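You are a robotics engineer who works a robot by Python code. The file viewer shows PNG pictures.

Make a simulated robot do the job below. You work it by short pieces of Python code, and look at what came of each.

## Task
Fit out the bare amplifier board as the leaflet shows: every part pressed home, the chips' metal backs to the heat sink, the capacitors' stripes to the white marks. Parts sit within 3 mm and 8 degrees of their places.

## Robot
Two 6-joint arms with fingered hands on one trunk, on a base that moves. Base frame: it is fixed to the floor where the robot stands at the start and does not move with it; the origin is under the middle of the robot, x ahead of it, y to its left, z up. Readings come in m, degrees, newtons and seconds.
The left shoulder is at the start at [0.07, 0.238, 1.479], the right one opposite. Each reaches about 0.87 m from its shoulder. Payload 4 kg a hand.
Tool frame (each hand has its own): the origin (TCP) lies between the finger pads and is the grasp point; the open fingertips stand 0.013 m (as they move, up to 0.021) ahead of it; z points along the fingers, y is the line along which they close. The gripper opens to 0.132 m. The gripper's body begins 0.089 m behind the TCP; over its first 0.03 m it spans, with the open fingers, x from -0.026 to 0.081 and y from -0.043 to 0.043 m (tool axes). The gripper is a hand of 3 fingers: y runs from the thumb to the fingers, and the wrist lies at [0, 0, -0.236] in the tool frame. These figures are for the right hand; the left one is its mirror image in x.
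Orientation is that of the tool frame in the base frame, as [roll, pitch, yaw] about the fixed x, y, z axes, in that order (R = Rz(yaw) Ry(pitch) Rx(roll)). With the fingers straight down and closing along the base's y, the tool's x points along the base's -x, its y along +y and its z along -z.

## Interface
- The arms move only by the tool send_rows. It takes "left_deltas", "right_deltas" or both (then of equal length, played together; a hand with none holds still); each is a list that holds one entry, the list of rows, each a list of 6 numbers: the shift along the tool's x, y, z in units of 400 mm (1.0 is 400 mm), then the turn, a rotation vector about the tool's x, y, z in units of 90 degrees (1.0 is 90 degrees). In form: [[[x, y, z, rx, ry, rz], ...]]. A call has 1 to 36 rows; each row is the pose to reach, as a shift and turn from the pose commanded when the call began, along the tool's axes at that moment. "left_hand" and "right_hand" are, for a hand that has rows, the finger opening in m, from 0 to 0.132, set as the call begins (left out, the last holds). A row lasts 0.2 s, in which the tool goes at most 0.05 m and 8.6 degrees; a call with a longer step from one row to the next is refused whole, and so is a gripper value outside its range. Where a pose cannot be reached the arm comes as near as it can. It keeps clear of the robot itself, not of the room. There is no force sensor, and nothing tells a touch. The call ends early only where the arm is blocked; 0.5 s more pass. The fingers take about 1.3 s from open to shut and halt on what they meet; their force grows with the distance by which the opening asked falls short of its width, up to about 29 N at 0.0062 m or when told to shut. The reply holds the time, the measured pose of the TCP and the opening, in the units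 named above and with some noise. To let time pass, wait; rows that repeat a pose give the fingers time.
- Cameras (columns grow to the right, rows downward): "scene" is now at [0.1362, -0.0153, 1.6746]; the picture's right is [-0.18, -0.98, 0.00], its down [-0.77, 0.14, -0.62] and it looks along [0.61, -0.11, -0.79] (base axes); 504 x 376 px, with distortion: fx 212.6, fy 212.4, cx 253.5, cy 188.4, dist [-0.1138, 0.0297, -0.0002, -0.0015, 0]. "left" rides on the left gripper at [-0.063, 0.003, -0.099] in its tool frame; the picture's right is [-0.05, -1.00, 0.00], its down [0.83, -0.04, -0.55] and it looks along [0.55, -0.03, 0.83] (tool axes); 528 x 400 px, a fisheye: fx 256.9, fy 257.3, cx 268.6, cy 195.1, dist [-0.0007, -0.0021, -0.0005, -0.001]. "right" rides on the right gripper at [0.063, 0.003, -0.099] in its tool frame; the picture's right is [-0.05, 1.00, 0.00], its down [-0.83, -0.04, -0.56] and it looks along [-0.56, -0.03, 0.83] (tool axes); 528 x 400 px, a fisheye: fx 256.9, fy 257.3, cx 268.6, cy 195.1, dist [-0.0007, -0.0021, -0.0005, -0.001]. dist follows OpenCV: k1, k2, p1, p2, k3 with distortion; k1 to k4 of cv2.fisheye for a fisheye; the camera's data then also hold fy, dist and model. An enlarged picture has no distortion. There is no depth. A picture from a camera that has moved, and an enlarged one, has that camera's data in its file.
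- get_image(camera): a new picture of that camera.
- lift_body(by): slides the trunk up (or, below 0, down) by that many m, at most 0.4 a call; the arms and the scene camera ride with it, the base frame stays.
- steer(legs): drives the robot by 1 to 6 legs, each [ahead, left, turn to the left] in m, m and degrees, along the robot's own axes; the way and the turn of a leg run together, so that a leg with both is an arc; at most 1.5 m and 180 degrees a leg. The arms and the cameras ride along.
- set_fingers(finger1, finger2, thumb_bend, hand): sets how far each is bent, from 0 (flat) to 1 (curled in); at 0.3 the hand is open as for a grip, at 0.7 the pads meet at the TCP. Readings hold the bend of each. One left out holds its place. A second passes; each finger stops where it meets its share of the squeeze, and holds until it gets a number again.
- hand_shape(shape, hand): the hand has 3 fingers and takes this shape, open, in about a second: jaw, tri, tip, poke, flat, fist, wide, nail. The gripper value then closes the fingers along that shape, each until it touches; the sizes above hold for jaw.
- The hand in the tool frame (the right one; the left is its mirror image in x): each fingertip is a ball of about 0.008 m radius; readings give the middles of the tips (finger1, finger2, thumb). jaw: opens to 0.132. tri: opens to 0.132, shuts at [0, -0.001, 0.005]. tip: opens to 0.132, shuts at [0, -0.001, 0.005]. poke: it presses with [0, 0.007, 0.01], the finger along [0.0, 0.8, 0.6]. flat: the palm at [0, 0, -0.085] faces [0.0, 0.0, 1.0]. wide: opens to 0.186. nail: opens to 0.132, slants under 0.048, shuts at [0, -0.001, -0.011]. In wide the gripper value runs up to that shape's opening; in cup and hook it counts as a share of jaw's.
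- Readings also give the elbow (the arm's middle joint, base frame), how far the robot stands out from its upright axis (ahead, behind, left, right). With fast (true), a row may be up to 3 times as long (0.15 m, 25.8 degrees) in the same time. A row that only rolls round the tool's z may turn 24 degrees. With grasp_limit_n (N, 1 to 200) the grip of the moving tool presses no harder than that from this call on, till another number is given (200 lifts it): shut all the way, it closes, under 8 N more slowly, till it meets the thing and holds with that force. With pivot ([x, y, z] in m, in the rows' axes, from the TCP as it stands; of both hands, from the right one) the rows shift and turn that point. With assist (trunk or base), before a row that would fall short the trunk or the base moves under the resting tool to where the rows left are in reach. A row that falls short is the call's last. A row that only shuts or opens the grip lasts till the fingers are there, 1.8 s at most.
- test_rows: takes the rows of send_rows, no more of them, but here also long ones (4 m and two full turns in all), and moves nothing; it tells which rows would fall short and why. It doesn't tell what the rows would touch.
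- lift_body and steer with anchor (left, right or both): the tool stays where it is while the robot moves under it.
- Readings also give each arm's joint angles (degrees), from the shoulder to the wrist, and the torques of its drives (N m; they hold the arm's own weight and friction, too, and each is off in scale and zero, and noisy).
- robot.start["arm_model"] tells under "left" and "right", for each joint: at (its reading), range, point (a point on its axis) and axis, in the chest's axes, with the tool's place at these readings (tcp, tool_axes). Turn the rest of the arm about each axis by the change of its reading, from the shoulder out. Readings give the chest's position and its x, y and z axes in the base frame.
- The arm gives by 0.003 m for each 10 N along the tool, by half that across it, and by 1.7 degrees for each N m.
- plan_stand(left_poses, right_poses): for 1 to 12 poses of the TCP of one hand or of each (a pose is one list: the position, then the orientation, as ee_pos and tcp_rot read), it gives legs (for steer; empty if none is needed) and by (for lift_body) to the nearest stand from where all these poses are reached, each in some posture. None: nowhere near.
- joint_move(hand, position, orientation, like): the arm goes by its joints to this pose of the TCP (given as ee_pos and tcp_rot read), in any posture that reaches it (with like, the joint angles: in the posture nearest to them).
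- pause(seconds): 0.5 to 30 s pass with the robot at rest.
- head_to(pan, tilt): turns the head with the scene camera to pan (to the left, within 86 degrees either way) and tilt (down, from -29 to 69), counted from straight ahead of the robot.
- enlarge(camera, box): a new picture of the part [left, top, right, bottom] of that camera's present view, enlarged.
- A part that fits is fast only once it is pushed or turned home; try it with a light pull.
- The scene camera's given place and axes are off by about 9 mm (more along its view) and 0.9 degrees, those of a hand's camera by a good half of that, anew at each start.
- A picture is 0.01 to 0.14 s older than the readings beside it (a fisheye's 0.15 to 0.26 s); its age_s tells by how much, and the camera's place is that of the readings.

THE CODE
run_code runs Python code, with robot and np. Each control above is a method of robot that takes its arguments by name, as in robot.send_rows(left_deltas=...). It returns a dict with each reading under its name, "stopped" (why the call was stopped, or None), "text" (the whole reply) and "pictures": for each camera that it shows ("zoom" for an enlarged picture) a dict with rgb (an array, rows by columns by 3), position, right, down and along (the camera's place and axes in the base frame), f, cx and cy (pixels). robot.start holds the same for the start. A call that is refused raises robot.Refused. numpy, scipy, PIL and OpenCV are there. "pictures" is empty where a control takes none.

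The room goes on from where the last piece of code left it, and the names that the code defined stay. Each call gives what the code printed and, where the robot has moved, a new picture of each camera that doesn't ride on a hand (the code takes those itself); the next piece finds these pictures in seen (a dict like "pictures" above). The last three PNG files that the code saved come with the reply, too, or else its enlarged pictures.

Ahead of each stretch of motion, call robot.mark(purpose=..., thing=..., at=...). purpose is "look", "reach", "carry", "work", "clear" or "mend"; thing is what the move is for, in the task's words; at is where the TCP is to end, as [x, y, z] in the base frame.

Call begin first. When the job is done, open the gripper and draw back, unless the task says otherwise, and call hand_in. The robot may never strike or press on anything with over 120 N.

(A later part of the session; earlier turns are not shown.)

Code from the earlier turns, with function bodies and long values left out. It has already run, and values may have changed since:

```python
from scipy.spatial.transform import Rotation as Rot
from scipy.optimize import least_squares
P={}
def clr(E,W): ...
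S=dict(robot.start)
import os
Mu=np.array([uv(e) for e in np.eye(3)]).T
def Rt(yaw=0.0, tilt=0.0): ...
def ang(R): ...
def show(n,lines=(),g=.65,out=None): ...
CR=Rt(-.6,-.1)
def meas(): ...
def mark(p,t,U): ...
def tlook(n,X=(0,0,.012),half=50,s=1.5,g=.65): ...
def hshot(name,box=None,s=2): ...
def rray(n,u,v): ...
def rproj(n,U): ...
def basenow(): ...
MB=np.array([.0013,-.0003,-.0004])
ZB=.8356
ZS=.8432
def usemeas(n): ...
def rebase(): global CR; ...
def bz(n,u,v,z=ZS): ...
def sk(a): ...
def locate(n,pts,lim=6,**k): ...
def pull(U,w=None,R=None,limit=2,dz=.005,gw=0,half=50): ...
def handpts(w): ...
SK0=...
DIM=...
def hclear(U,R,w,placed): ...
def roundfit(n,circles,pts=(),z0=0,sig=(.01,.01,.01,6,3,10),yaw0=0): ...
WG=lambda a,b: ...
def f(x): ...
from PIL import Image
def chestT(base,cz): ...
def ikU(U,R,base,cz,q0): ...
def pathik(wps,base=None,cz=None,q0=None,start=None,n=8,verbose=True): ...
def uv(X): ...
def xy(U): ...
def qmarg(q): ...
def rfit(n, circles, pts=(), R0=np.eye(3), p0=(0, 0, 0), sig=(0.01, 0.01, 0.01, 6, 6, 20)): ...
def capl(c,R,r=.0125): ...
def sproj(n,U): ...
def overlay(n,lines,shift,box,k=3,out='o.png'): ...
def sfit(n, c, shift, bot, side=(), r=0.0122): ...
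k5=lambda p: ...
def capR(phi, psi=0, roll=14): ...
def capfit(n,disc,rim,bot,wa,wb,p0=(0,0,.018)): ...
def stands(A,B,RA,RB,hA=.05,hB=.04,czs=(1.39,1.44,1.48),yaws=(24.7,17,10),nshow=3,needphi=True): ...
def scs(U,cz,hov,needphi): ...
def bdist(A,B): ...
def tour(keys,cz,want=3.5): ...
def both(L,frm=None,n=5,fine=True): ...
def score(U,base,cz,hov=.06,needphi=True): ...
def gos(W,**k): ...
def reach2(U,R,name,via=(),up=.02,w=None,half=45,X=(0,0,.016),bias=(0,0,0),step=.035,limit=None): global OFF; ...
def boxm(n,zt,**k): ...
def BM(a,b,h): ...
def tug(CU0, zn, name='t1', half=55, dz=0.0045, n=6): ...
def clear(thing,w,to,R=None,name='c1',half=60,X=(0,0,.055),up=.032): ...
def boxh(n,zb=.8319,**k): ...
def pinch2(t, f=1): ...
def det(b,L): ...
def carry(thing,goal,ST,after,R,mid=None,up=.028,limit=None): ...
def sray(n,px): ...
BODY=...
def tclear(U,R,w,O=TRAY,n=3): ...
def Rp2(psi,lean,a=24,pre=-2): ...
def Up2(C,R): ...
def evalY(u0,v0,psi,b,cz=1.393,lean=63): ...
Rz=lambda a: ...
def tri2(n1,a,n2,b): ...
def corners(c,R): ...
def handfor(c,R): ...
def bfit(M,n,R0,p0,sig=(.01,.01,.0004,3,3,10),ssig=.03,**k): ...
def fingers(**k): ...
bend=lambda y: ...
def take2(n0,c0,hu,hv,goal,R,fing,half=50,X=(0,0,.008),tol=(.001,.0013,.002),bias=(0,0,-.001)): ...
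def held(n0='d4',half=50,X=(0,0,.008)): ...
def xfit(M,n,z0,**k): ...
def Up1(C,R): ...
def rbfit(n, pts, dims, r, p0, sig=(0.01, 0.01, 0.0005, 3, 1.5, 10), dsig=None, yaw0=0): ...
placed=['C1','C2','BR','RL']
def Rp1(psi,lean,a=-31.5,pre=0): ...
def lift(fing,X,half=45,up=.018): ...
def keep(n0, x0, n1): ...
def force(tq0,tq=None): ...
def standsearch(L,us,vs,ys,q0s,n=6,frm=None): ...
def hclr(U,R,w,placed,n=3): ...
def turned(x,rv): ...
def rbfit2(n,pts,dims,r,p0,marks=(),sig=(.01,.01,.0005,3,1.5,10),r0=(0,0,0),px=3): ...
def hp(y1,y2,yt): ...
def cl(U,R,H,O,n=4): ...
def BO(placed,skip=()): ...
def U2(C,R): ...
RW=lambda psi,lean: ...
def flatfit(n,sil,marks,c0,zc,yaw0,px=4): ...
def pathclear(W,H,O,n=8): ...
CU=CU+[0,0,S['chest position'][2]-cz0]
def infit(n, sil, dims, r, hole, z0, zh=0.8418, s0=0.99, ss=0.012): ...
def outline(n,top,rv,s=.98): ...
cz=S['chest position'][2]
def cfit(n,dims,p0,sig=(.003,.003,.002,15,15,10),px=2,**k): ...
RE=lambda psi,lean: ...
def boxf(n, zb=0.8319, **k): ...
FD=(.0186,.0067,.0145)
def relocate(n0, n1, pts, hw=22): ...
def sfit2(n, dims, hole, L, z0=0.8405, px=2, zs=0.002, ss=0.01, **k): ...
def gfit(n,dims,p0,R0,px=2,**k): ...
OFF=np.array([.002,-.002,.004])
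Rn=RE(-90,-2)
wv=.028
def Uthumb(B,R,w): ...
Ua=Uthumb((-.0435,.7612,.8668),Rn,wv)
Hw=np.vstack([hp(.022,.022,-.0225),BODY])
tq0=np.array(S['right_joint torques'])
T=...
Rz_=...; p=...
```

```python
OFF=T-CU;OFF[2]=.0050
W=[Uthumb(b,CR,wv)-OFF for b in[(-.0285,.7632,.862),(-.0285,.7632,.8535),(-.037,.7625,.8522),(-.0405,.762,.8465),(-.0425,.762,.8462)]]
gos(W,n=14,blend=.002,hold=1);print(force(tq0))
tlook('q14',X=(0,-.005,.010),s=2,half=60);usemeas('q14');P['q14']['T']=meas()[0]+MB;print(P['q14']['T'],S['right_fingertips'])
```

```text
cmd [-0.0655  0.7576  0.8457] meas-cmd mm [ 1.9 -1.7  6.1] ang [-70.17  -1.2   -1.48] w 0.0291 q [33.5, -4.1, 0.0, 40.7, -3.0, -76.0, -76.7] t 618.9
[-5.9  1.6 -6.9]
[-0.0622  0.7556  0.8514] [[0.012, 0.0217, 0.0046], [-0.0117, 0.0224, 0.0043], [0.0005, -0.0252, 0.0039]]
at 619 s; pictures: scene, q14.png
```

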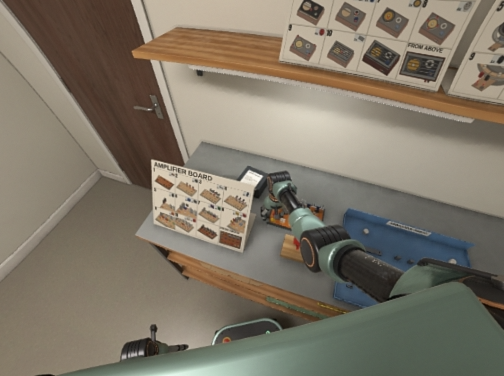

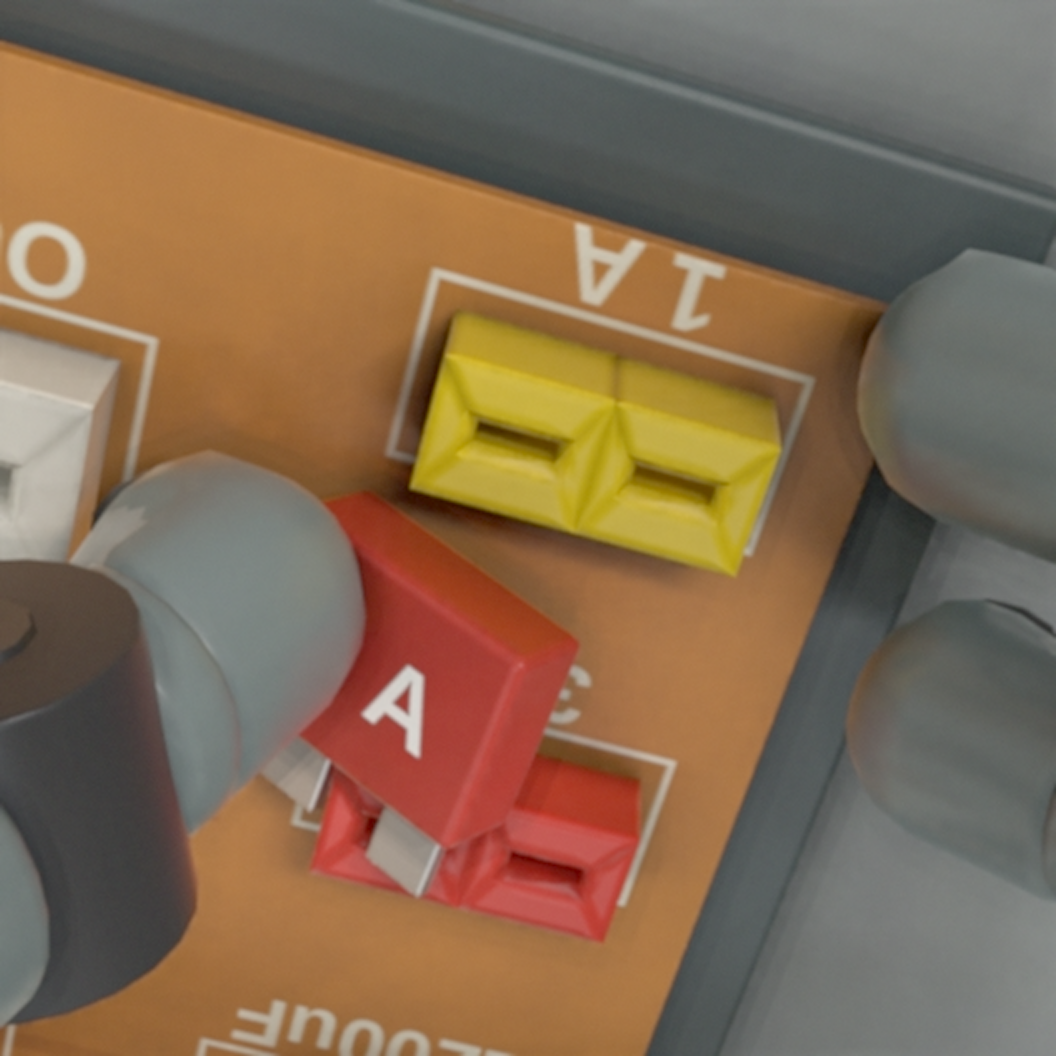

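```python
T=locate('q14',[((-.0703,.7726,ZB),(673,763)),((-.0293,.752,ZB),(156,341)),((-.0454,.7552,ZB),(391,454)),((-.0701,.7421,ZB),(812,381)),((-.0455,.7423,ZB),(436,271)),((-.0455,.7851,ZB),(294,822))])
p,Rz_=gfit('q14',FD,(-.046,.755,.84),Rot.from_euler('xy',[100,35],degrees=True),fb=(517,662),ff=(580,645),mb=(443,847),mf=(503,822),nf=(368,492),lb=(302,735))
print('blades',[ (p+Rz_.apply([a,0,-.0213])).round(4) for a in(7.7e-3,2.5e-3,-2.5e-3,-7.7e-3)])
print(np.array(S['right_fingertips'])@(Mu@P['q14']['CR']).T+T)
```

```text
q14 TCP in board frame [-0.0608  0.7541  0.8523] minus reading [ 1.4 -1.6  0.9] minus cmd [ 4.7 -3.5  6.7] rms 1.7
q14 rms px 15.4 top [-0.0509  0.7623  0.8379] centre [-0.0511  0.7696  0.8381]
 width [ 0.76  0.04 -0.65] thick [0.65 0.   0.76] up [ 0.03 -1.   -0.02]
{'nb': [-0.0416, 0.7627, 0.8344], 'nf': [-0.046, 0.7627, 0.8293], 'fb': [-0.0557, 0.762, 0.8465], 'ff': [-0.0601, 0.762, 0.8414], 'lb': [-0.0421, 0.7772, 0.8348], 'lf': [-0.0464, 0.7772, 0.8297], 'mb': [-0.0562, 0.7765, 0.8468], 'mf': [-0.0605, 0.7764, 0.8417]}
blades [array([-0.0457,  0.7839,  0.8334]), array([-0.0496,  0.7837,  0.8368]), array([-0.0534,  0.7835,  0.84  ]), array([-0.0574,  0.7833,  0.8434])]
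[[-0.0771  0.7353  0.8482]
 [-0.0858  0.7573  0.8477]
 [-0.0369  0.762   0.8484]]
at 619 s; pictures: none, as the robot has not moved
```

```python
def pfit(n,pts,p0,R0,px=2):
    X=np.array([a for a,b in pts]);I=np.array([b for a,b in pts],float);T=P[n]['T']
    s=least_squares(lambda x:((rproj(n,x[:3]-T+(Rot.from_rotvec(x[3:])*R0).apply(X))-I)/px).ravel(),np.r_[p0,0,0,0],x_scale=[.001]*3+[.02]*3);R=Rot.from_rotvec(s.x[3:])*R0
    print(n,'rms px',(np.sqrt((s.fun**2).mean())*px).round(1),'top',s.x[:3]);print(' width',R.apply([1,0,0]).round(2),'thick',R.apply([0,1,0]).round(2),'up',R.apply([0,0,1]).round(2));return s.x[:3],R
a,b,h=.0093,.00335,.0145
FC={'nb':(a,b,0),'nf':(a,-b,0),'fb':(-a,b,0),'ff':(-a,-b,0),'lb':(a,b,-h),'lf':(a,-b,-h),'mb':(-a,b,-h),'mf':(-a,-b,-h),'Lo':(-.0077,0,-.0212),'Li':(-.0025,0,-.0212),'Ri':(.0025,0,-.0212),'Ro':(.0077,0,-.0212)}
p,Rz_=pfit('q14',[(FC[k],v) for k,v in dict(fb=(517,662),ff=(580,645),mb=(443,847),mf=(503,822),nf=(368,492),Lo=(422,896),Li=(366,853),Ri=(311,811)).items()],(-.046,.755,.84),Rot.from_euler('xy',[100,35],degrees=True))
print({k:(p+Rz_.apply(v)).round(4).tolist() for k,v in FC.items()})
```

```text
q14 rms px 1.5 top [-0.0504  0.7591  0.8426]
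 width [ 0.82 -0.07 -0.57] thick [ 0.56 -0.06  0.82] up [-0.09 -1.   -0.01]
{'nb': [-0.0409, 0.7583, 0.8401], 'nf': [-0.0447, 0.7587, 0.8346], 'fb': [-0.0562, 0.7595, 0.8507], 'ff': [-0.06, 0.7599, 0.8452], 'lb': [-0.0396, 0.7727, 0.8403], 'lf': [-0.0434, 0.7731, 0.8348], 'mb': [-0.0549, 0.7739, 0.8508], 'mf': [-0.0587, 0.7743, 0.8453], 'Lo': [-0.0549, 0.7807, 0.8473], 'Li': [-0.0506, 0.7804, 0.8443], 'Ri': [-0.0465, 0.78, 0.8415], 'Ro': [-0.0423, 0.7797, 0.8385]}
at 619 s; pictures: none, as the robot has not moved
```

```python
gos([CU+[-.001,-.001,.005],CU+[.001,-.004,.010]],n=5,blend=.002,hold=2);print(force(tq0))
tlook('q15',X=(0,-.005,.012),s=2,half=60);usemeas('q15');P['q15']['T']=meas()[0]+MB;print(P['q15']['T'],S['right_fingertips'])
```

```text
cmd [-0.0645  0.7536  0.8557] meas-cmd mm [ 0.3 -1.6  3.6] ang [-70.05  -1.55  -1.13] w 0.0288 q [31.3, -4.4, 0.0, 45.8, -2.9, -78.8, -77.1] t 620.4
[-0.1 -0.3 -0.5]
[-0.0629  0.7517  0.8588] [[0.012, 0.0217, 0.0046], [-0.0117, 0.0224, 0.0043], [-0.0009, -0.0214, 0.003]]
at 620 s; pictures: scene, q15.png
```

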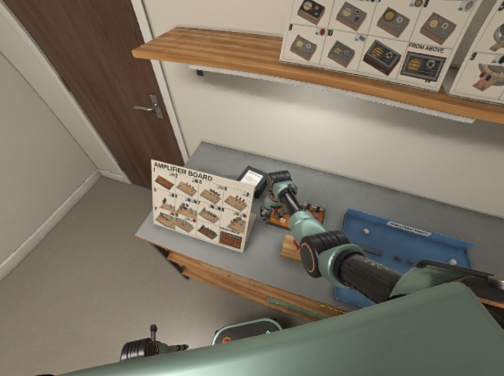

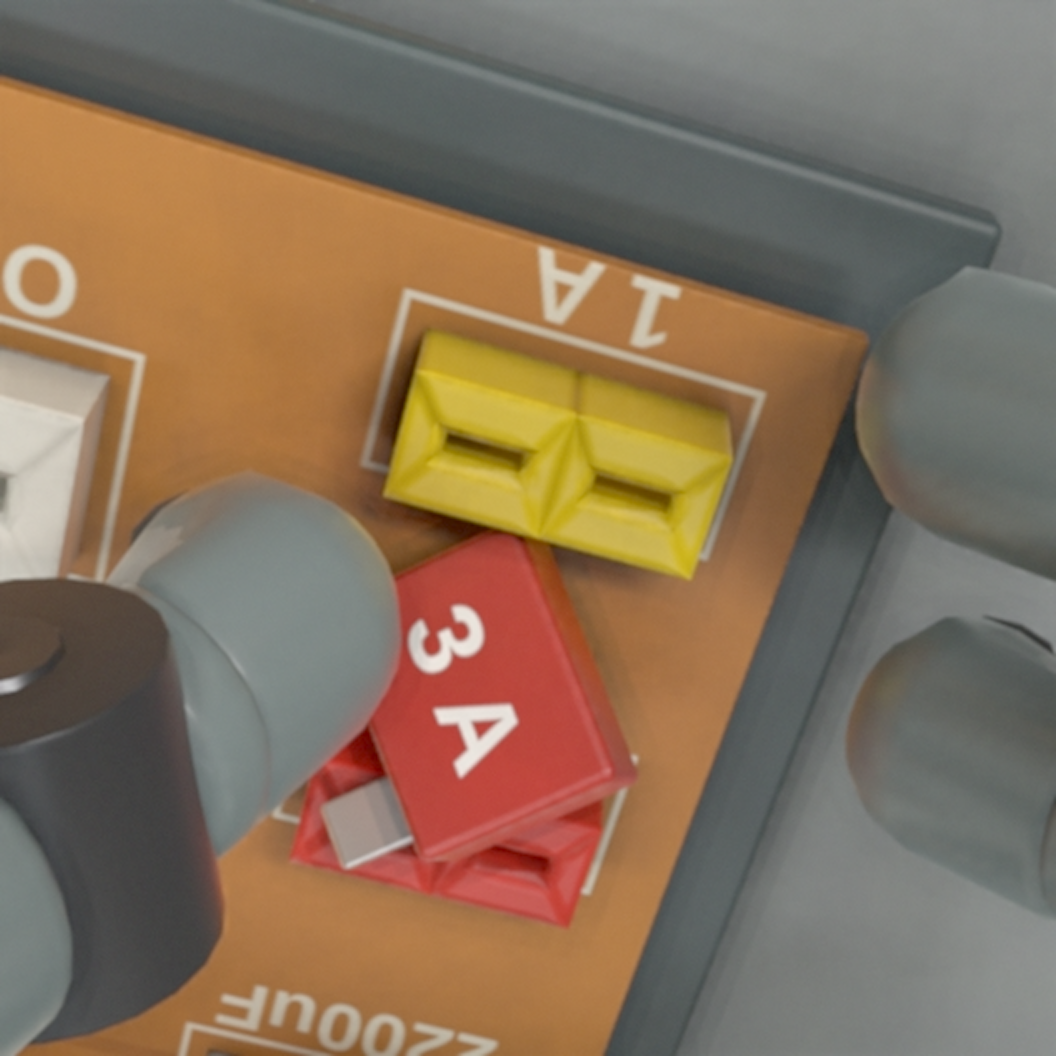

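```python
T=locate('q15',[((-.0293,.752,ZB),(143,357)),((-.0454,.7552,ZB),(364,465)),((-.0701,.7421,ZB),(764,395)),((-.0455,.7423,ZB),(406,292)),((-.0455,.7851,ZB),(277,815)),((-.0429,.8073,ZB),(189,1026))])
p,Rz_=pfit('q15',[(FC[k],v) for k,v in dict(nb=(516,532),fb=(618,774),mb=(420,859),ff=(638,776),nf=(547,541),Lo=(345,868),Li=(320,805)).items()],(-.06,.765,.843),Rot.from_euler('xyz',[90,20,-50],degrees=True))
print({k:(p+Rz_.apply(v)).round(4).tolist() for k,v in FC.items()})
print(np.array(S['right_fingertips'])@(Mu@P['q15']['CR']).T+T)
tlook('d5',X=(0,-.005,.012),s=2,half=60);print(np.abs(np.asarray(Image.open('d5.png'),float)-np.asarray(Image.open('q15.png'),float))[520:880,320:650].mean())
```

```text
q15 TCP in board frame [-0.0623  0.7508  0.8596] minus reading [ 0.6 -1.   0.8] minus cmd [ 2.2 -2.8  3.9] rms 1.6
q15 rms px 3.2 top [-0.0629  0.7621  0.8416]
 width [ 0.55 -0.59 -0.59] thick [ 0.37 -0.47  0.8 ] up [-0.75 -0.66 -0.04]
{'nb': [-0.0565, 0.755, 0.8388], 'nf': [-0.059, 0.7582, 0.8334], 'fb': [-0.0668, 0.766, 0.8498], 'ff': [-0.0693, 0.7691, 0.8444], 'lb': [-0.0457, 0.7647, 0.8394], 'lf': [-0.0481, 0.7678, 0.834], 'mb': [-0.0559, 0.7756, 0.8504], 'mf': [-0.0584, 0.7787, 0.845], 'Lo': [-0.0513, 0.7806, 0.8471], 'Li': [-0.0484, 0.7776, 0.844], 'Ri': [-0.0456, 0.7746, 0.841], 'Ro': [-0.0428, 0.7716, 0.838]}
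[[-0.0786  0.732   0.8556]
 [-0.0873  0.754   0.8552]
 [-0.0425  0.7588  0.8563]]
3.565081369248036
at 620 s; pictures: d5.png
```

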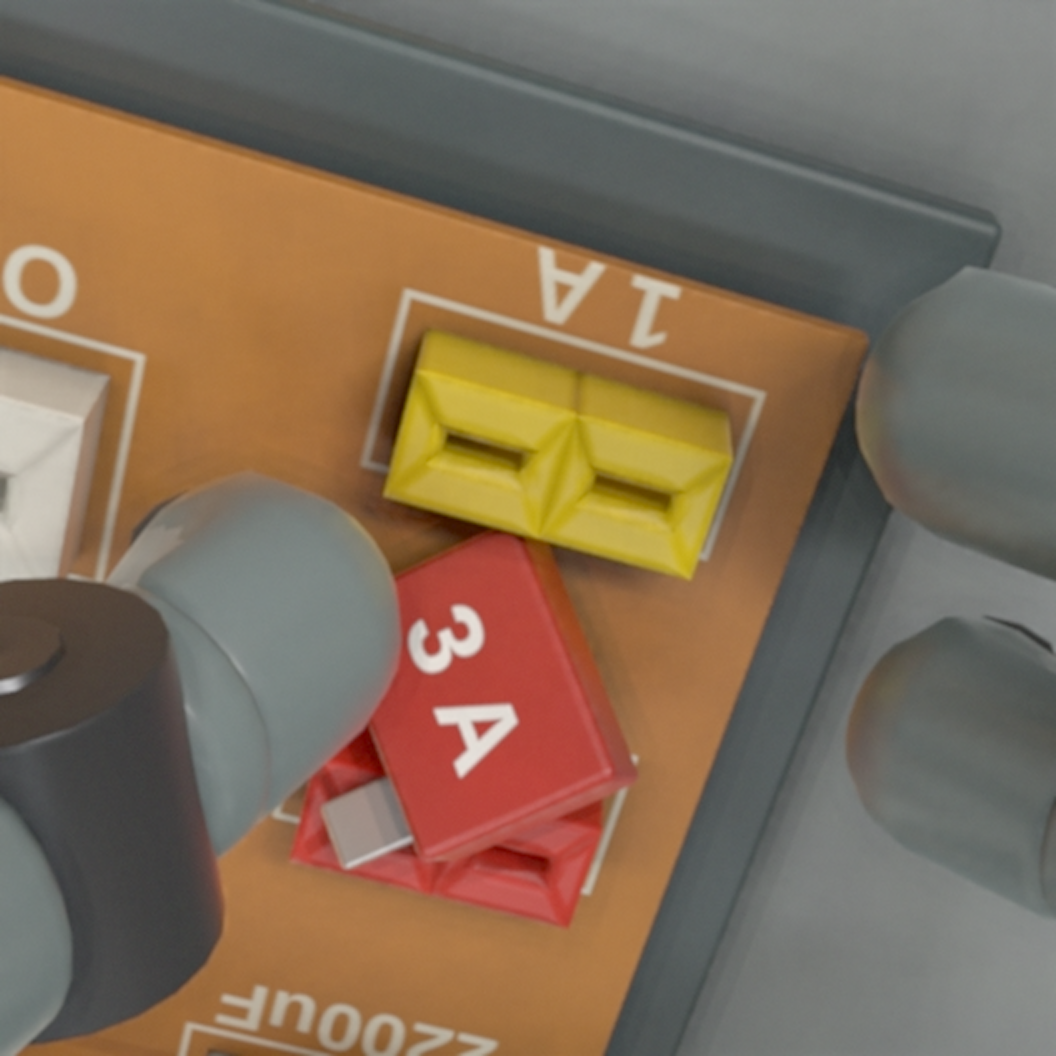

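```python
tlook('q16',X=P['q15']['CR'].T@Mu.T@(np.array([-.057,.769,.844])-T),s=2,half=30,g=.6);usemeas('q16');P['q16']['T']=T;P['q16']['CR']=P['q15']['CR']
```

```text
at 620 s; pictures: q16.png
```

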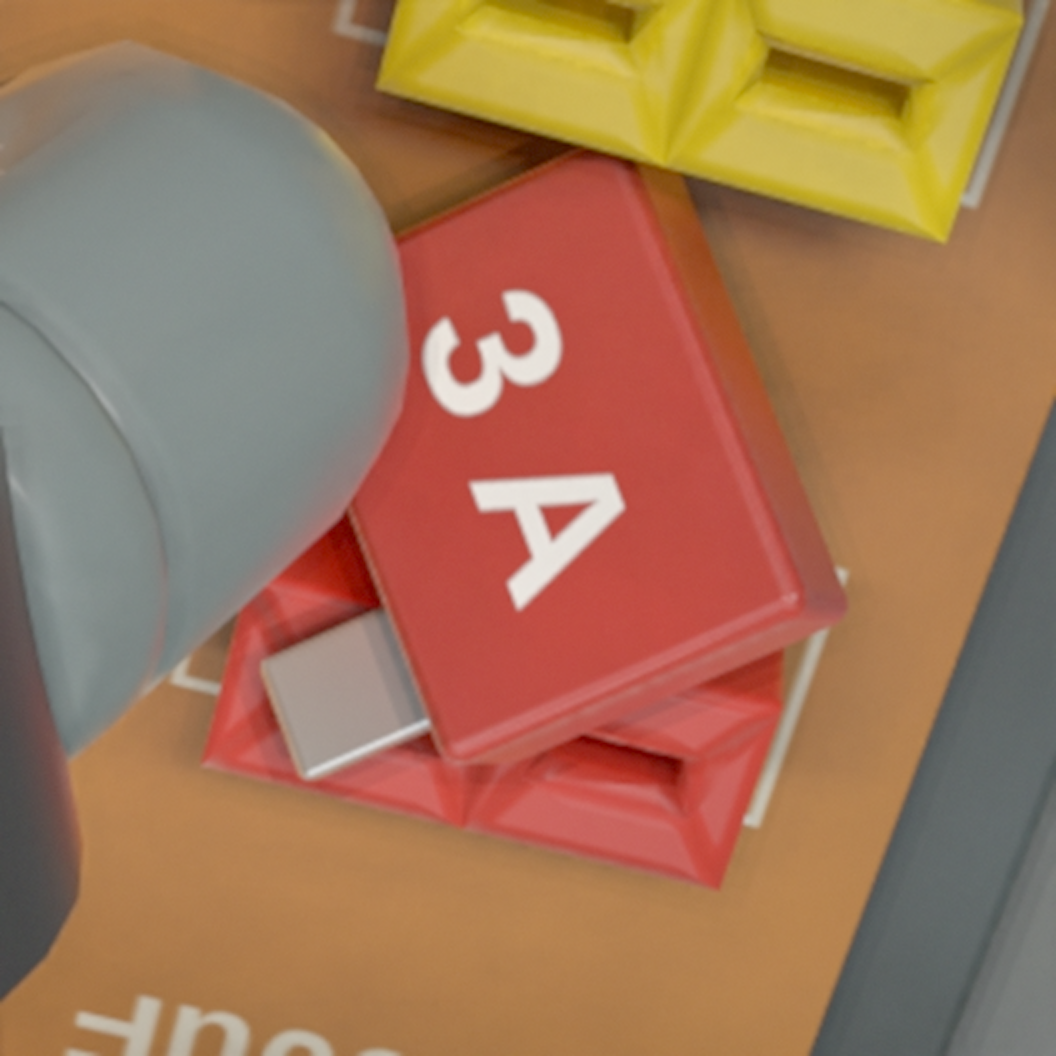

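View /workdir/runs/start0/q16.png

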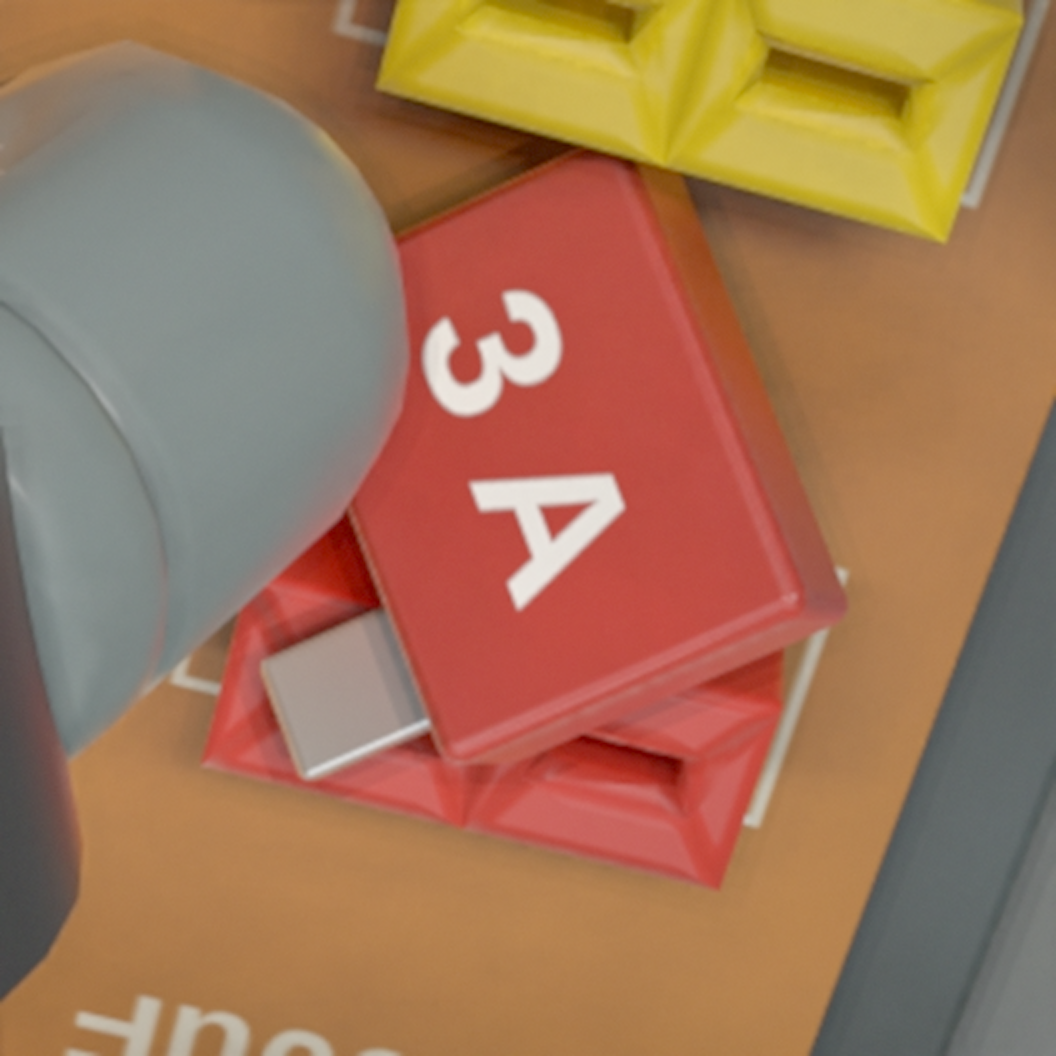

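```python
import inspect
import os
print(P['q16']['T'])
up=np.array([-.75,-.66,-.04]);wd=np.array([.55,-.59,-.59]);th=np.cross(up,wd)
M0=np.c_[wd,th,up];U_,_,V_=np.linalg.svd(M0);R0=Rot.from_matrix(U_@V_);print(R0.as_matrix().round(2))
pts=[(FC['fb'],(800,602)),(FC['ff'],(852,615)),(FC['mb'],(450,768)),(FC['Lo'],(306,780)),(FC['Li'],(262,660))]
pF,RF=pfit('q16',pts,[-.0626,.761,.8433],R0)
for k,v in FC.items(): X=pF+RF.apply(v);print(k,X.round(4),rproj('q16',X-P['q16']['T']).round(0))
for nm,X in dict(a=(-.0455,.7726,ZB),b=(-.0703,.7726,ZB),c=(-.0455,.7851,ZB),d=(-.0703,.7851,ZB),e=(-.0454,.7552,ZB),f=(-.0701,.7552,ZB)).items(): print(nm,rproj('q16',np.array(X)-P['q16']['T']).round(0))
for px in [(203,765),(720,890),(378,90),(946,242),(665,165)]: print(px,bz('q16',*px))
hshot('w1',s=2);show('w1')
```

```text
[-0.0623  0.7508  0.8596]
[[ 0.55  0.37 -0.75]
 [-0.59 -0.46 -0.66]
 [-0.59  0.81 -0.04]]
q16 rms px 4.1 top [-0.0623  0.7603  0.8444]
 width [ 0.56 -0.58 -0.59] thick [ 0.41 -0.43  0.8 ] up [-0.72 -0.69 -0.  ]
nb [-0.0558  0.7534  0.8416] [[616. 132.]]
nf [-0.0585  0.7563  0.8362] [[672. 158.]]
fb [-0.0662  0.7642  0.8526] [[802. 607.]]
ff [-0.0689  0.7671  0.8472] [[851. 612.]]
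lb [-0.0453  0.7634  0.8416] [[270. 293.]]
lf [-0.048   0.7663  0.8362] [[340. 312.]]
mb [-0.0556  0.7742  0.8527] [[447. 760.]]
mf [-0.0584  0.7771  0.8473] [[510. 759.]]
Lo [-0.0513  0.7794  0.849 ] [[309. 787.]]
Li [-0.0484  0.7763  0.846 ] [[261. 659.]]
Ri [-0.0456  0.7734  0.843 ] [[216. 537.]]
Ro [-0.0427  0.7704  0.8399] [[169. 412.]]
a [[243. 424.]]
b [[845. 579.]]
c [[178. 679.]]
d [[759. 822.]]
e [[341.  32.]]
f [[972. 206.]]
(203, 765) [-0.0473  0.7837]
(720, 890) [-0.0684  0.7836]
(378, 90) [-0.0472  0.7535]
(946, 242) [-0.0683  0.7534]
(665, 165) [-0.0577  0.7534]
at 620 s; pictures: w1.png
```

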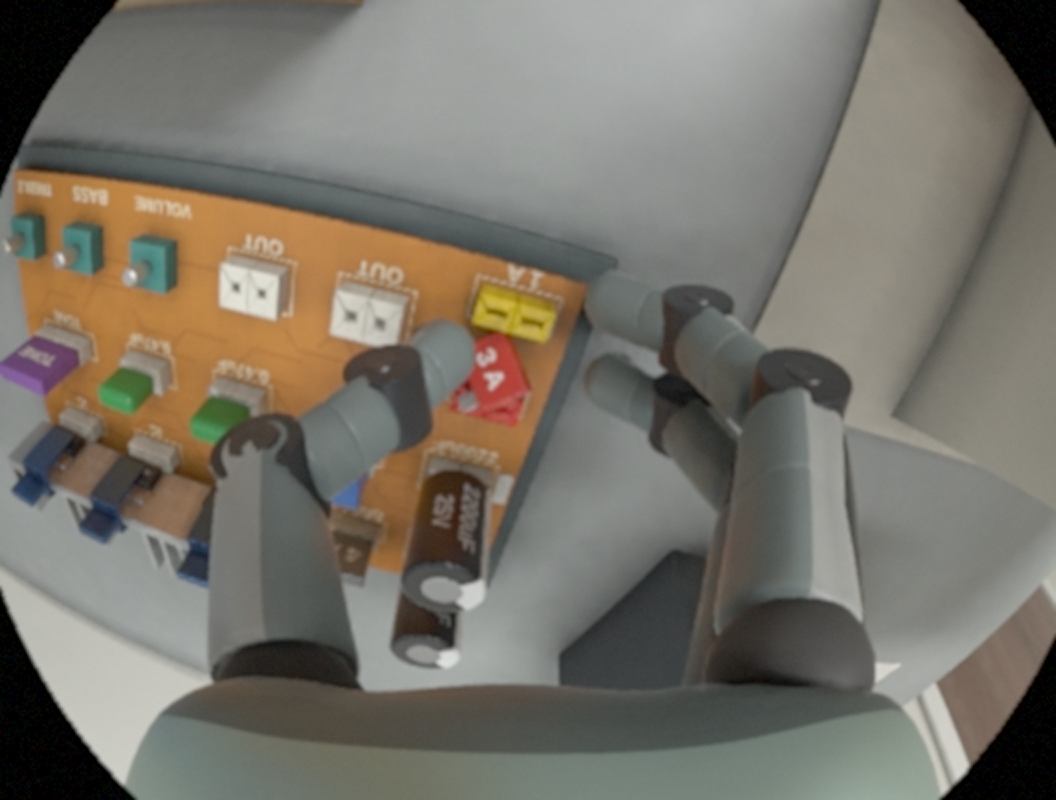

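```python
print(SK0,DIM)
B2=np.array([-.0723,.7599,.8480]);BT=np.array([-.0450,.7843,.8513])
def Raxis(Bf,Bt,lean=0,xo=.0112):
    d=Bt-Bf;D=np.linalg.norm(d);psi=np.degrees(np.arctan2(d[1],d[0]))-90;pit=np.degrees(np.arcsin(d[2]/D));a=np.degrees(np.arcsin(xo/D))
    Q=Rot.from_euler('z',psi,degrees=True)*Rot.from_euler('x',pit,degrees=True)*Rot.from_euler('y',lean,degrees=True)*Rot.from_euler('z',a,degrees=True)
    print('psi',round(psi,1),'pitch',round(pit,1),'a',round(a,1),'D',round(D*1000,1));return Mu.T@Q.as_matrix()@Mu@Rt(0)
Rk=Raxis(B2,BT,lean=0);Ck=(B2+BT)/2;PCk=np.array([-.0062,0,.004]);Uk=Ck-Mu@Rk@PCk
print(ang(Rk),Uk)
def balls(U,R,tips=None):
    t=np.array(S['right_fingertips'] if tips is None else tips);return t@(Mu@R).T+U
print(balls(Uk,Rk,[[.012,.05,.005],[-.0117,.0178,.0043],[-.0007,-.0178,.0036]]).round(4))
print(balls(Uk,Rk,[[.012,.05,.005],[-.0117,.0224,.0043],[-.0009,-.0214,.003]]).round(4))
O=BO(placed);O['A1']=((-.0683,.7442,.8),(-.0472,.7535,.8432));O['A3']=((-.0684,.7745,.8),(-.0473,.7837,.8432))
H=np.vstack([hp(.05,.0224,-.0214),BODY]);print(cl(Uk,Rk,H,O,8))
# reach at the holder
q0=np.array(S['right_joint angles'])
def Rfuse(yawb):
    # lying flat, blades pointing to yawb
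    b=np.radians(yawb);up=-np.array([np.cos(b),np.sin(b),0]);th=np.array([0,0,1.]);return Rot.from_matrix(np.c_[np.cross(th,up),th,up])
for hu in (.30,.36,.4827):
  for yb in (-13,0,15,30):
    Q=(Rfuse(yb)*RF.inv()).as_matrix();Rl=Mu.T@Q@Mu@Rk
    q,e,E,W=ikU([hu,.573,.839],Rl,basenow(),cz,q0+[-30,0,0,0,0,0,0])
    out=[hu,yb,'lay',q.round(0),round(e,1),round(clr(E,W),3)]
    for ln in(-62,):
        q,e,E,W=ikU([hu,.573,.839],RE(yb,ln),basenow(),cz,np.array([0,10,0,70,0,-40,-160.]));out+=['regrip',q.round(0),round(e,1),round(clr(E,W),3)]
    print(*out)
print([ (j['range']) for j in robot.start['arm_model']['right']['joints']] if 'joints' in robot.start['arm_model']['right'] else robot.start['arm_model']['right'])
```

```text
{'C1': (-0.0562, 0.859), 'C2': (-0.0561, 0.8173), 'BR': (-0.0201, 0.8554), 'RL': (-0.0163, 0.8114), 'F1': (0.0263, 0.8056), 'F2': (0.068, 0.8057), 'TONE': (0.1161, 0.8056), 'A3': (-0.058, 0.7791), 'A1': (-0.0579, 0.7488), 'O1': (-0.0175, 0.7616), 'O2': (0.0205, 0.7618), 'VOL': (0.0605, 0.762), 'BASS': (0.0966, 0.7621), 'TREB': (0.1324, 0.7623)} {'C1': (0.025, 0.025, 0.8815), 'C2': (0.025, 0.025, 0.8815), 'BR': (0.022, 0.006, 0.862), 'RL': (0.0195, 0.0149, 0.86), 'F1': (0.018, 0.0089, 0.86), 'F2': (0.018, 0.0089, 0.86), 'TONE': (0.0297, 0.0068, 0.8671), 'A3': (0.019, 0.0065, 0.8594), 'A1': (0.019, 0.0065, 0.8594), 'O1': (0.018, 0.012, 0.861), 'O2': (0.018, 0.012, 0.861), 'VOL': (0.018, 0.018, 0.858), 'BASS': (0.018, 0.018, 0.858), 'TREB': (0.018, 0.018, 0.858)}
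psi -48.2 pitch 5.1 a 17.7 D 36.8
[-30.4526   4.3717  -2.8362] [-0.0536  0.7687  0.8538]
[[-0.0681  0.7199  0.8449]
 [-0.0723  0.7596  0.8477]
 [-0.045   0.7846  0.8517]]
[[-0.0681  0.7199  0.8449]
 [-0.0747  0.7557  0.8473]
 [-0.0434  0.7877  0.8526]]
A1:0.3#42 C2:0.8#9 A3:2.0#0 board:3.5#42 RL:9.4#5 O1:17.4#0 C1:34.9#13 BR:46.4#10
0.3 -13 lay [  -5.   33.    0.   66.   49. -100.  -81.] 0.0 0.114 regrip [   2.    3.    0.   58.  -40. -106. -153.] 0.0 -0.035
0.3 0 lay [  -3.   29.    0.   67.   38. -104.  -90.] 0.0 0.083 regrip [  -6.   -0.    0.   66.  -51.  -99. -160.] 0.0 0.0
0.3 15 lay [  -3.   25.    0.   71.   26. -107. -101.] 0.0 0.047 regrip [ -14.   -3.    0.   74.  -62.  -88. -166.] 0.0 0.054
0.3 30 lay [  -4.   21.    0.   75.   14. -108. -113.] 0.0 0.011 regrip [ -22.   -4.    0.   79.  -70.  -76. -170.] 0.0 0.107
0.36 -13 lay [ -7.  38.   0.  60.  53. -97. -87.] 0.0 0.171 regrip [  -3.    9.    0.   62.  -35. -103. -155.] 0.0 -0.03
0.36 0 lay [  -6.   35.    0.   64.   43. -100.  -95.] 0.0 0.141 regrip [ -10.    6.    0.   70.  -45.  -97. -161.] 0.0 0.017
0.36 15 lay [  -7.   32.    0.   69.   32. -102. -105.] 0.0 0.104 regrip [ -19.    4.    0.   77.  -55.  -86. -166.] 0.0 0.071
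0.36 30 lay [  -9.   29.    0.   74.   21. -103. -115.] 0.0 0.069 regrip [ -27.    3.    0.   82.  -63.  -74. -169.] 0.0 0.122
0.4827 -13 lay [  -2.   45.    0.   37.   55.  -91. -107.] 0.0 0.27 regrip [ -11.   22.    0.   63.  -23.  -95. -155.] 0.0 0.075
0.4827 0 lay [  -6.   44.    0.   46.   49.  -92. -111.] 0.0 0.253 regrip [ -18.   20.    0.   71.  -31.  -89. -159.] 0.0 0.084
0.4827 15 lay [ -10.   43.    0.   56.   41.  -92. -116.] 0.0 0.223 regrip [ -27.   19.    0.   77.  -41.  -80. -162.] 0.0 0.121
0.4827 30 lay [ -15.   41.    0.   65.   33.  -92. -122.] 0.0 0.191 regrip [ -34.   19.    0.   81.  -50.  -69. -162.] 0.0 0.172
{'at': [3.21, 3.36, 0.0, 111.32, 3.68, -114.4, -88.66], 'range': [[-66.0, 170.0], [-23.0, 147.0], [0.0, 0.0], [2.0, 144.0], [-164.0, 164.0], [-115.0, 115.0], [-172.0, 172.0]], 'point': [[0.0662, -0.1675, 0.0006], [0.0662, -0.2373, 0.0007], [0.0718, -0.243, -0.0952], [0.1148, -0.2562, -0.317], [0.219, -0.2557, -0.3021], [0.414, -0.2511, -0.2126], [0.4142, -0.2511, -0.2676]], 'axis': [[0.0, -1.0, 0.0002], [-0.9983, 0.0, -0.0586], [0.0, 0.0, 0.0], [-0.0034, -0.9983, 0.0588], [0.9087, 0.0214, 0.4169], [0.0234, -0.9997, 0.0004], [0.0042, -0.0003, -1.0]], 'slides': [False, False, False, False, False, False, False], 'tcp': [0.415, -0.2512, -0.449], 'tool_axes': [[-1.0, 0.0, -0.0042], [0.0, 1.0, -0.0003], [0.0042, -0.0003, -1.0]]}
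at 620 s; pictures: none, as the robot has not moved
```

```python
OFF=P['q16']['T']-CU
mark('mend','red fuse',Uk)
fingers(finger1=.45)
W=[(Uk-OFF+[0,0,.0065],Rk)]
gos(W,n=6,hold=1)
tlook('r1',X=(-.005,0,.008),half=50,s=2);usemeas('r1');print(meas()[0]+MB,CU+OFF)
```

```text
tips [[0.0129, 0.0336, 0.007], [-0.0117, 0.0224, 0.0043], [-0.0009, -0.0214, 0.003]] [0.54, 0.62, 0.61] w 0.0414 t 621.7
Traceback (most recent call last):
  File "code387", line 5, in <module>
    gos(W,n=6,hold=1)
    ~~~^^^^^^^^^^^^^^
  File "code175", line 6, in gos
    return go(W,**k)
  File "code65", line 5, in go
    r=_go(wps,**k)
  File "code27", line 20, in go
    r=upd(robot.send_rows(right_deltas=[rows],**kw));CU=uv(W[-1][0]);CR=R
          ~~~~~~~~~~~~~~~^^^^^^^^^^^^^^^^^^^^^^^^^^
Refused: row 2 steps farther than a row can; nothing moved
at 622 s; pictures: scene
```

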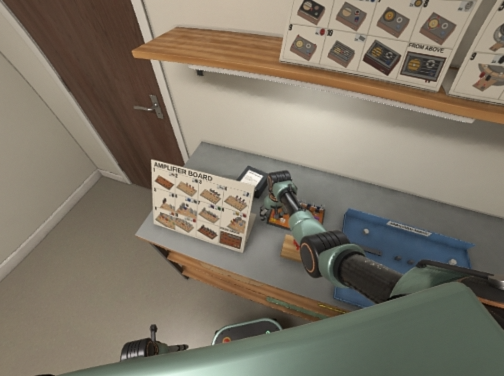

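```python
gos(W,n=9,hold=1);print(S['right_fingertips'],S['right_bend'])
tlook('r1',X=(-.005,0,.008),half=50,s=2);usemeas('r1');print(meas()[0]+MB,CU+OFF)
```

```text
cmd [-0.0557  0.7715  0.8564] meas-cmd mm [ 1.  -1.5  3.7] ang [-31.1    4.37  -2.87] w 0.055 q [31.8, -5.1, 0.0, 44.9, -9.7, -76.2, -114.0] t 624.2
[[0.0122, 0.0464, 0.0064], [-0.0117, 0.0224, 0.0043], [-0.0009, -0.0214, 0.003]] [0.47, 0.62, 0.61]
[-0.0535  0.7698  0.8597] [-0.0536  0.7687  0.8603]
at 624 s; pictures: scene, r1.png
```

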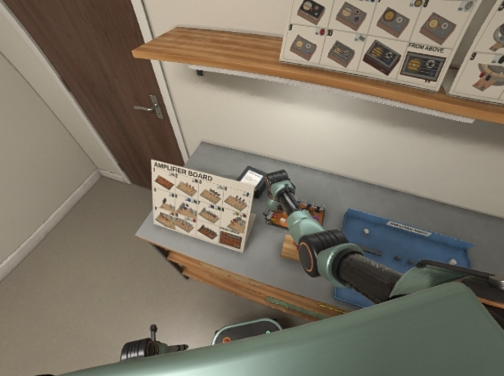

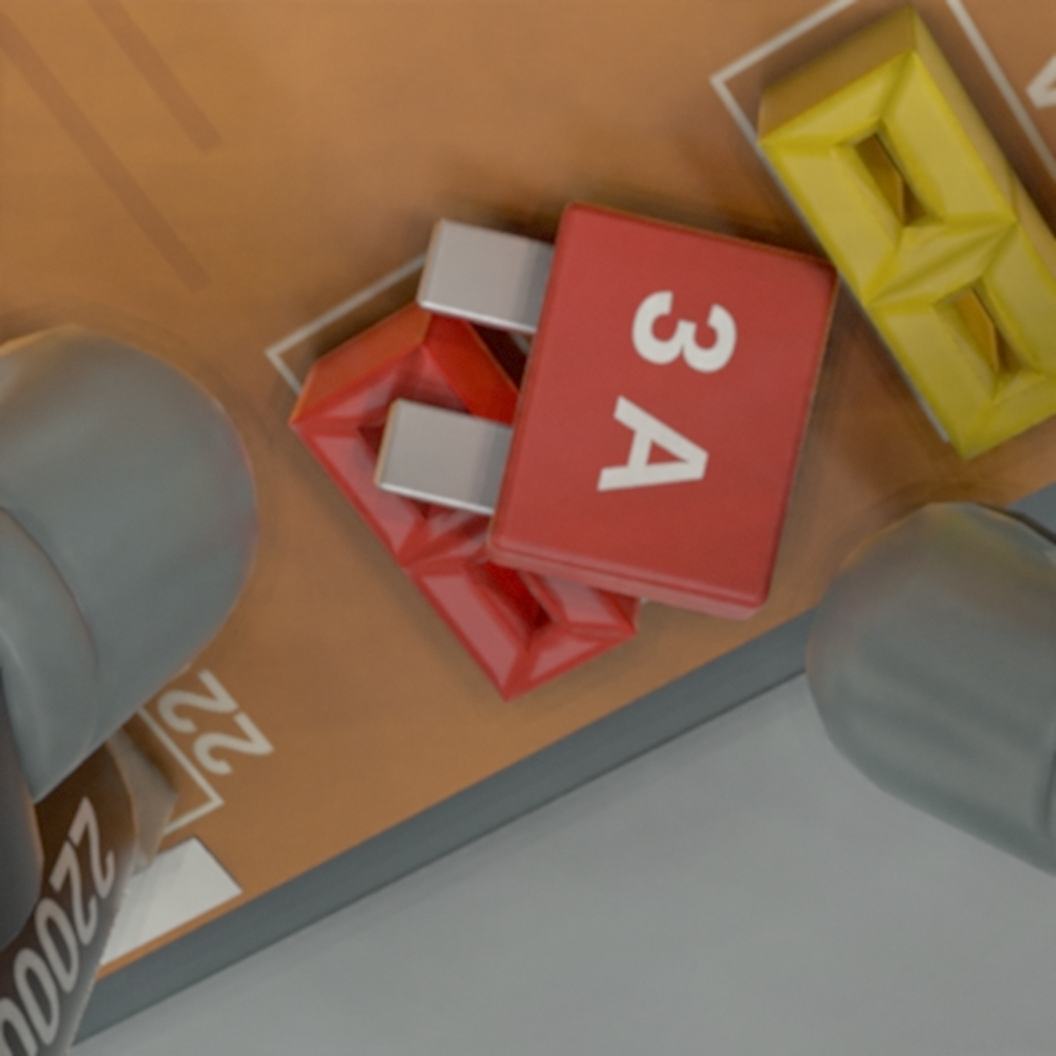

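```python
L=[((-.0455,.7851,ZB),(270,353)),((-.0454,.7552,ZB),(714,80)),((-.0689,.807,ZB),(220,802)),((-.0473,.7837,ZS),(291,424)),((-.0684,.7836,ZS),(510,700)),((-.0684,.7745,ZS),(637,632)),((-.0472,.7535,ZS),(760,143)),((-.0683,.7534,ZS),(968,460))]
T=locate('r1',L,lim=9);P['r1']['T']=T;print(T,T-CU)
pts=[(FC['lb'],(566,201)),(FC['nb'],(840,266)),(FC['fb'],(768,604)),(FC['ff'],(752,620)),(FC['mb'],(488,552)),(FC['Lo'],(376,486)),(FC['Li'],(394,399)),(FC['Ri'],(417,303)),(FC['Ro'],(438,219))]
pF2,RF2=pfit('r1',pts,pF,RF)
for k,v in FC.items(): X=pF2+RF2.apply(v);print(k,X.round(4),(pF+RF.apply(v)).round(4),rproj('r1',X-T).round(0))
print(balls(T,P['r1']['CR']).round(4))
# two-view triangulation of the shared corners
def tri(obs):
    A=np.zeros((3,3));b=np.zeros(3)
    for n,(x,y) in obs:
        o,d=rray(n,x,y);o=o+P[n]['T'];d=d/np.linalg.norm(d);M=np.eye(3)-np.outer(d,d);A+=M;b+=M@o
    return np.linalg.solve(A,b)
for k,a,b in [('Lo',(306,780),(376,486)),('Li',(262,660),(394,399)),('fb',(800,602),(768,604)),('mb',(450,768),(488,552)),('ff',(852,615),(752,620))]: print(k,tri([('q16',a),('r1',b)]).round(4))
```

```text
r1 TCP in board frame [-0.053   0.7699  0.8598] minus reading [0.5 0.1 0. ] minus cmd [ 2.7 -1.6  3.4] rms 2.4
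[-0.053   0.7699  0.8598] [ 0.0027 -0.0016  0.0034]
r1 rms px 3.8 top [-0.0621  0.7603  0.8448]
 width [ 0.56 -0.58 -0.59] thick [ 0.42 -0.41  0.81] up [-0.71 -0.7   0.01]
nb [-0.0555  0.7536  0.842 ] [-0.0558  0.7534  0.8416] [[840. 262.]]
nf [-0.0583  0.7563  0.8366] [-0.0585  0.7563  0.8362] [[823. 289.]]
fb [-0.0659  0.7644  0.8529] [-0.0662  0.7642  0.8526] [[763. 608.]]
ff [-0.0687  0.7671  0.8475] [-0.0689  0.7671  0.8472] [[750. 618.]]
lb [-0.0451  0.7637  0.8418] [-0.0453  0.7634  0.8416] [[570. 199.]]
lf [-0.0479  0.7665  0.8364] [-0.048   0.7663  0.8362] [[566. 229.]]
mb [-0.0556  0.7746  0.8527] [-0.0556  0.7742  0.8527] [[491. 545.]]
mf [-0.0584  0.7773  0.8473] [-0.0584  0.7771  0.8473] [[490. 559.]]
Lo [-0.0513  0.7797  0.849 ] [-0.0513  0.7794  0.849 ] [[374. 495.]]
Li [-0.0484  0.7767  0.846 ] [-0.0484  0.7763  0.846 ] [[396. 400.]]
Ri [-0.0456  0.7738  0.843 ] [-0.0456  0.7734  0.843 ] [[417. 309.]]
Ro [-0.0426  0.7707  0.84  ] [-0.0427  0.7704  0.8399] [[439. 215.]]
[[-0.066   0.7244  0.8497]
 [-0.0742  0.7571  0.8532]
 [-0.0426  0.7888  0.8586]]
Lo [-0.0511  0.7795  0.8485]
Li [-0.0485  0.7769  0.8452]
fb [-0.0661  0.7642  0.8524]
mb [-0.056   0.775   0.8522]
ff [-0.0689  0.7671  0.8474]
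at 624 s; pictures: none, as the robot has not moved
```

```python
gos([CU+[-.0007,-.0003,-.0063]],n=3,hold=1)
tlook('r2',X=(-.005,0,.008),half=50,s=2);usemeas('r2')
T2,_=relocate('r1','r2',L);P['r2']['T']=T2;print(T2,balls(T2,P['r2']['CR']).round(4),S['right_fingertips'])
```

```text
cmd [-0.0564  0.7712  0.8501] meas-cmd mm [ 1.  -0.4  2.3] ang [-30.5    4.31  -2.94] w 0.0576 q [32.6, -5.0, 0.0, 42.3, -9.7, -74.4, -114.2] t 625.2
Traceback (most recent call last):
  File "code390", line 3, in <module>
    T2,_=relocate('r1','r2',L);P['r2']['T']=T2;print(T2,balls(T2,P['r2']['CR']).round(4),S['right_fingertips'])
         ~~~~~~~~^^^^^^^^^^^^^
  File "code358", line 9, in relocate
    g=np.array([a,b])+rproj(n1,np.array(M)-P[n1]['T'])[0]-rproj(n0,np.array(M)-P[n0]['T'])[0];a,b=int(a),int(b);ga,gb=int(g[0]),int(g[1]);w=hw+55
                                           ~~~~~^^^^^
KeyError: 'T'
at 625 s; pictures: scene, r2.png
```

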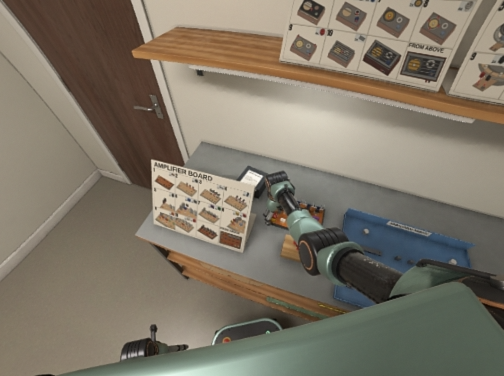

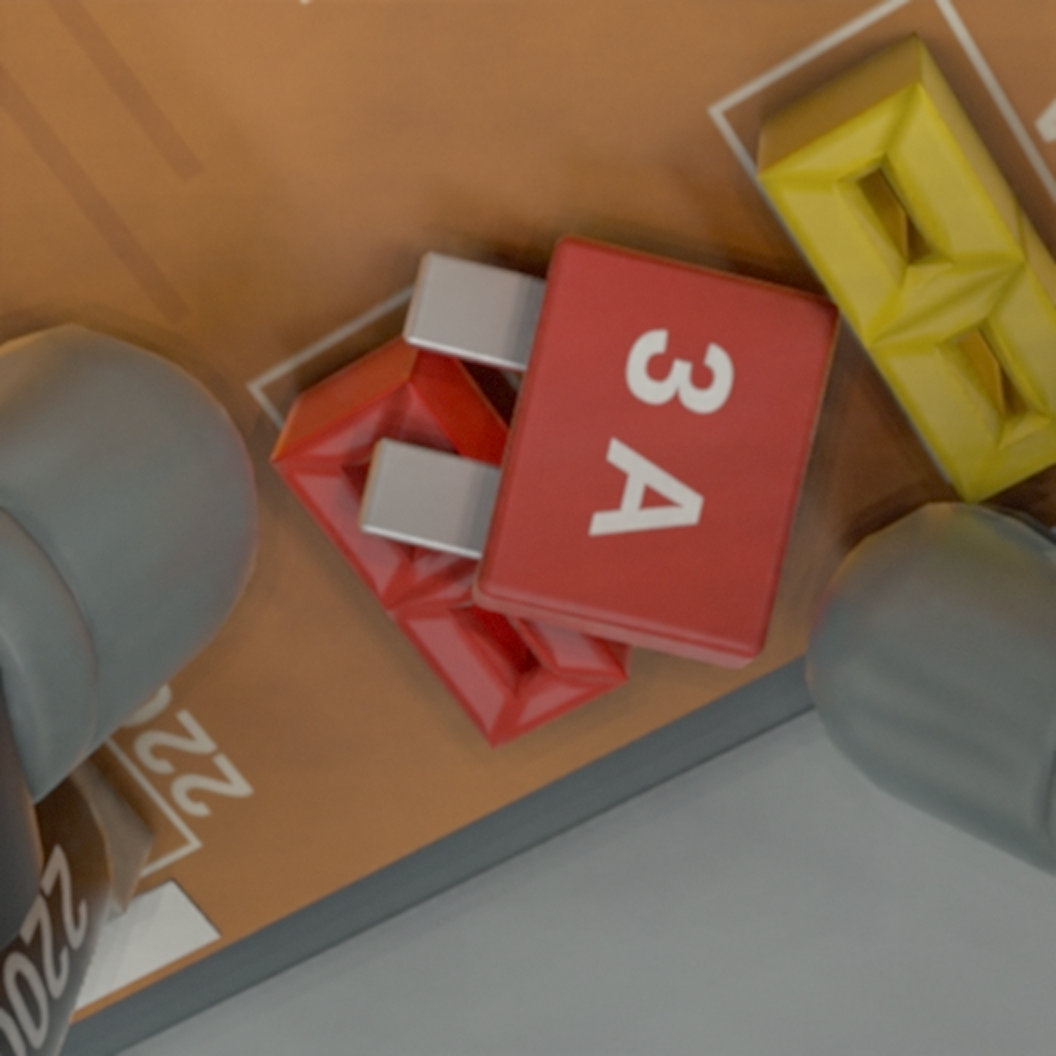

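```python
def reloc(n0,n1,L):
    P[n1]['T']=meas()[0]+MB;T,L1=relocate(n0,n1,L);P[n1]['T']=T;return T,L1
T2,L2=reloc('r1','r2',L);print(T2,balls(T2,P['r2']['CR']).round(4),S['right_fingertips'])
def infuse(X,p,R): return (R.inv().apply(np.array(X)-p)*1000).round(1)
for tips in (S['right_fingertips'],[[.012,.05,.005],[-.0117,.0178,.0045],[-.0007,-.0178,.0033]]):
    b=balls(T2,P['r2']['CR'],tips);print(b[1:].round(4),infuse(b[1:],pF2,RF2))
```

```text
6 marks [(np.int64(252), np.int64(387)), (np.int64(712), np.int64(111)), (np.int64(198), np.int64(844)), (np.int64(497), np.int64(746)), (np.int64(629), np.int64(678)), (np.int64(760), np.int64(177))]
r2 TCP in board frame [-0.0533  0.7701  0.8544] minus reading [ 0.9 -0.5  2.5] minus cmd [ 3.2 -1.2  4.3] rms 2.4
[-0.0533  0.7701  0.8544] [[-0.0668  0.7217  0.8455]
 [-0.0743  0.757   0.8479]
 [-0.043   0.7891  0.8532]] [[0.0127, 0.0491, 0.0051], [-0.0117, 0.0224, 0.0043], [-0.0009, -0.0214, 0.003]]
[[-0.0743  0.757   0.8479]
 [-0.043   0.7891  0.8532]] [[ -6.8  -1.2  11.1]
 [-11.    3.  -33.6]]
[[-0.072   0.761   0.8481]
 [-0.0447  0.7859  0.8526]] [[ -7.9  -1.7   6.7]
 [ -9.7   3.2 -30.3]]
at 625 s; pictures: none, as the robot has not moved
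```

```python
fingers(finger2=.655,thumb_bend=.658)
tlook('r3',X=(-.005,0,.008),half=50,s=2);usemeas('r3')
T3,L3=reloc('r2','r3',L2);print(T3,balls(T3,P['r3']['CR']).round(4),infuse(balls(T3,P['r3']['CR'])[1:],pF2,RF2))
```

```text
tips [[0.0127, 0.0491, 0.0051], [-0.012, 0.0156, 0.0047], [-0.0001, -0.016, 0.0034]] [0.45, 0.65, 0.65] w 0.0509 t 626.5
5 marks [(np.int64(714), np.int64(122)), (np.int64(197), np.int64(857)), (np.int64(497), np.int64(760)), (np.int64(631), np.int64(692)), (np.int64(762), np.int64(188))]
r3 TCP in board frame [-0.053   0.7701  0.8534] minus reading [ 0.6 -0.7  1.4] minus cmd [ 3.5 -1.2  3.3] rms 1.9
[-0.053   0.7701  0.8534] [[-0.0665  0.7218  0.8445]
 [-0.0709  0.7631  0.8471]
 [-0.0448  0.7841  0.8514]] [[ -7.9  -2.9   4.4]
 [ -8.    2.9 -28.9]]
at 627 s; pictures: scene, r3.png
```

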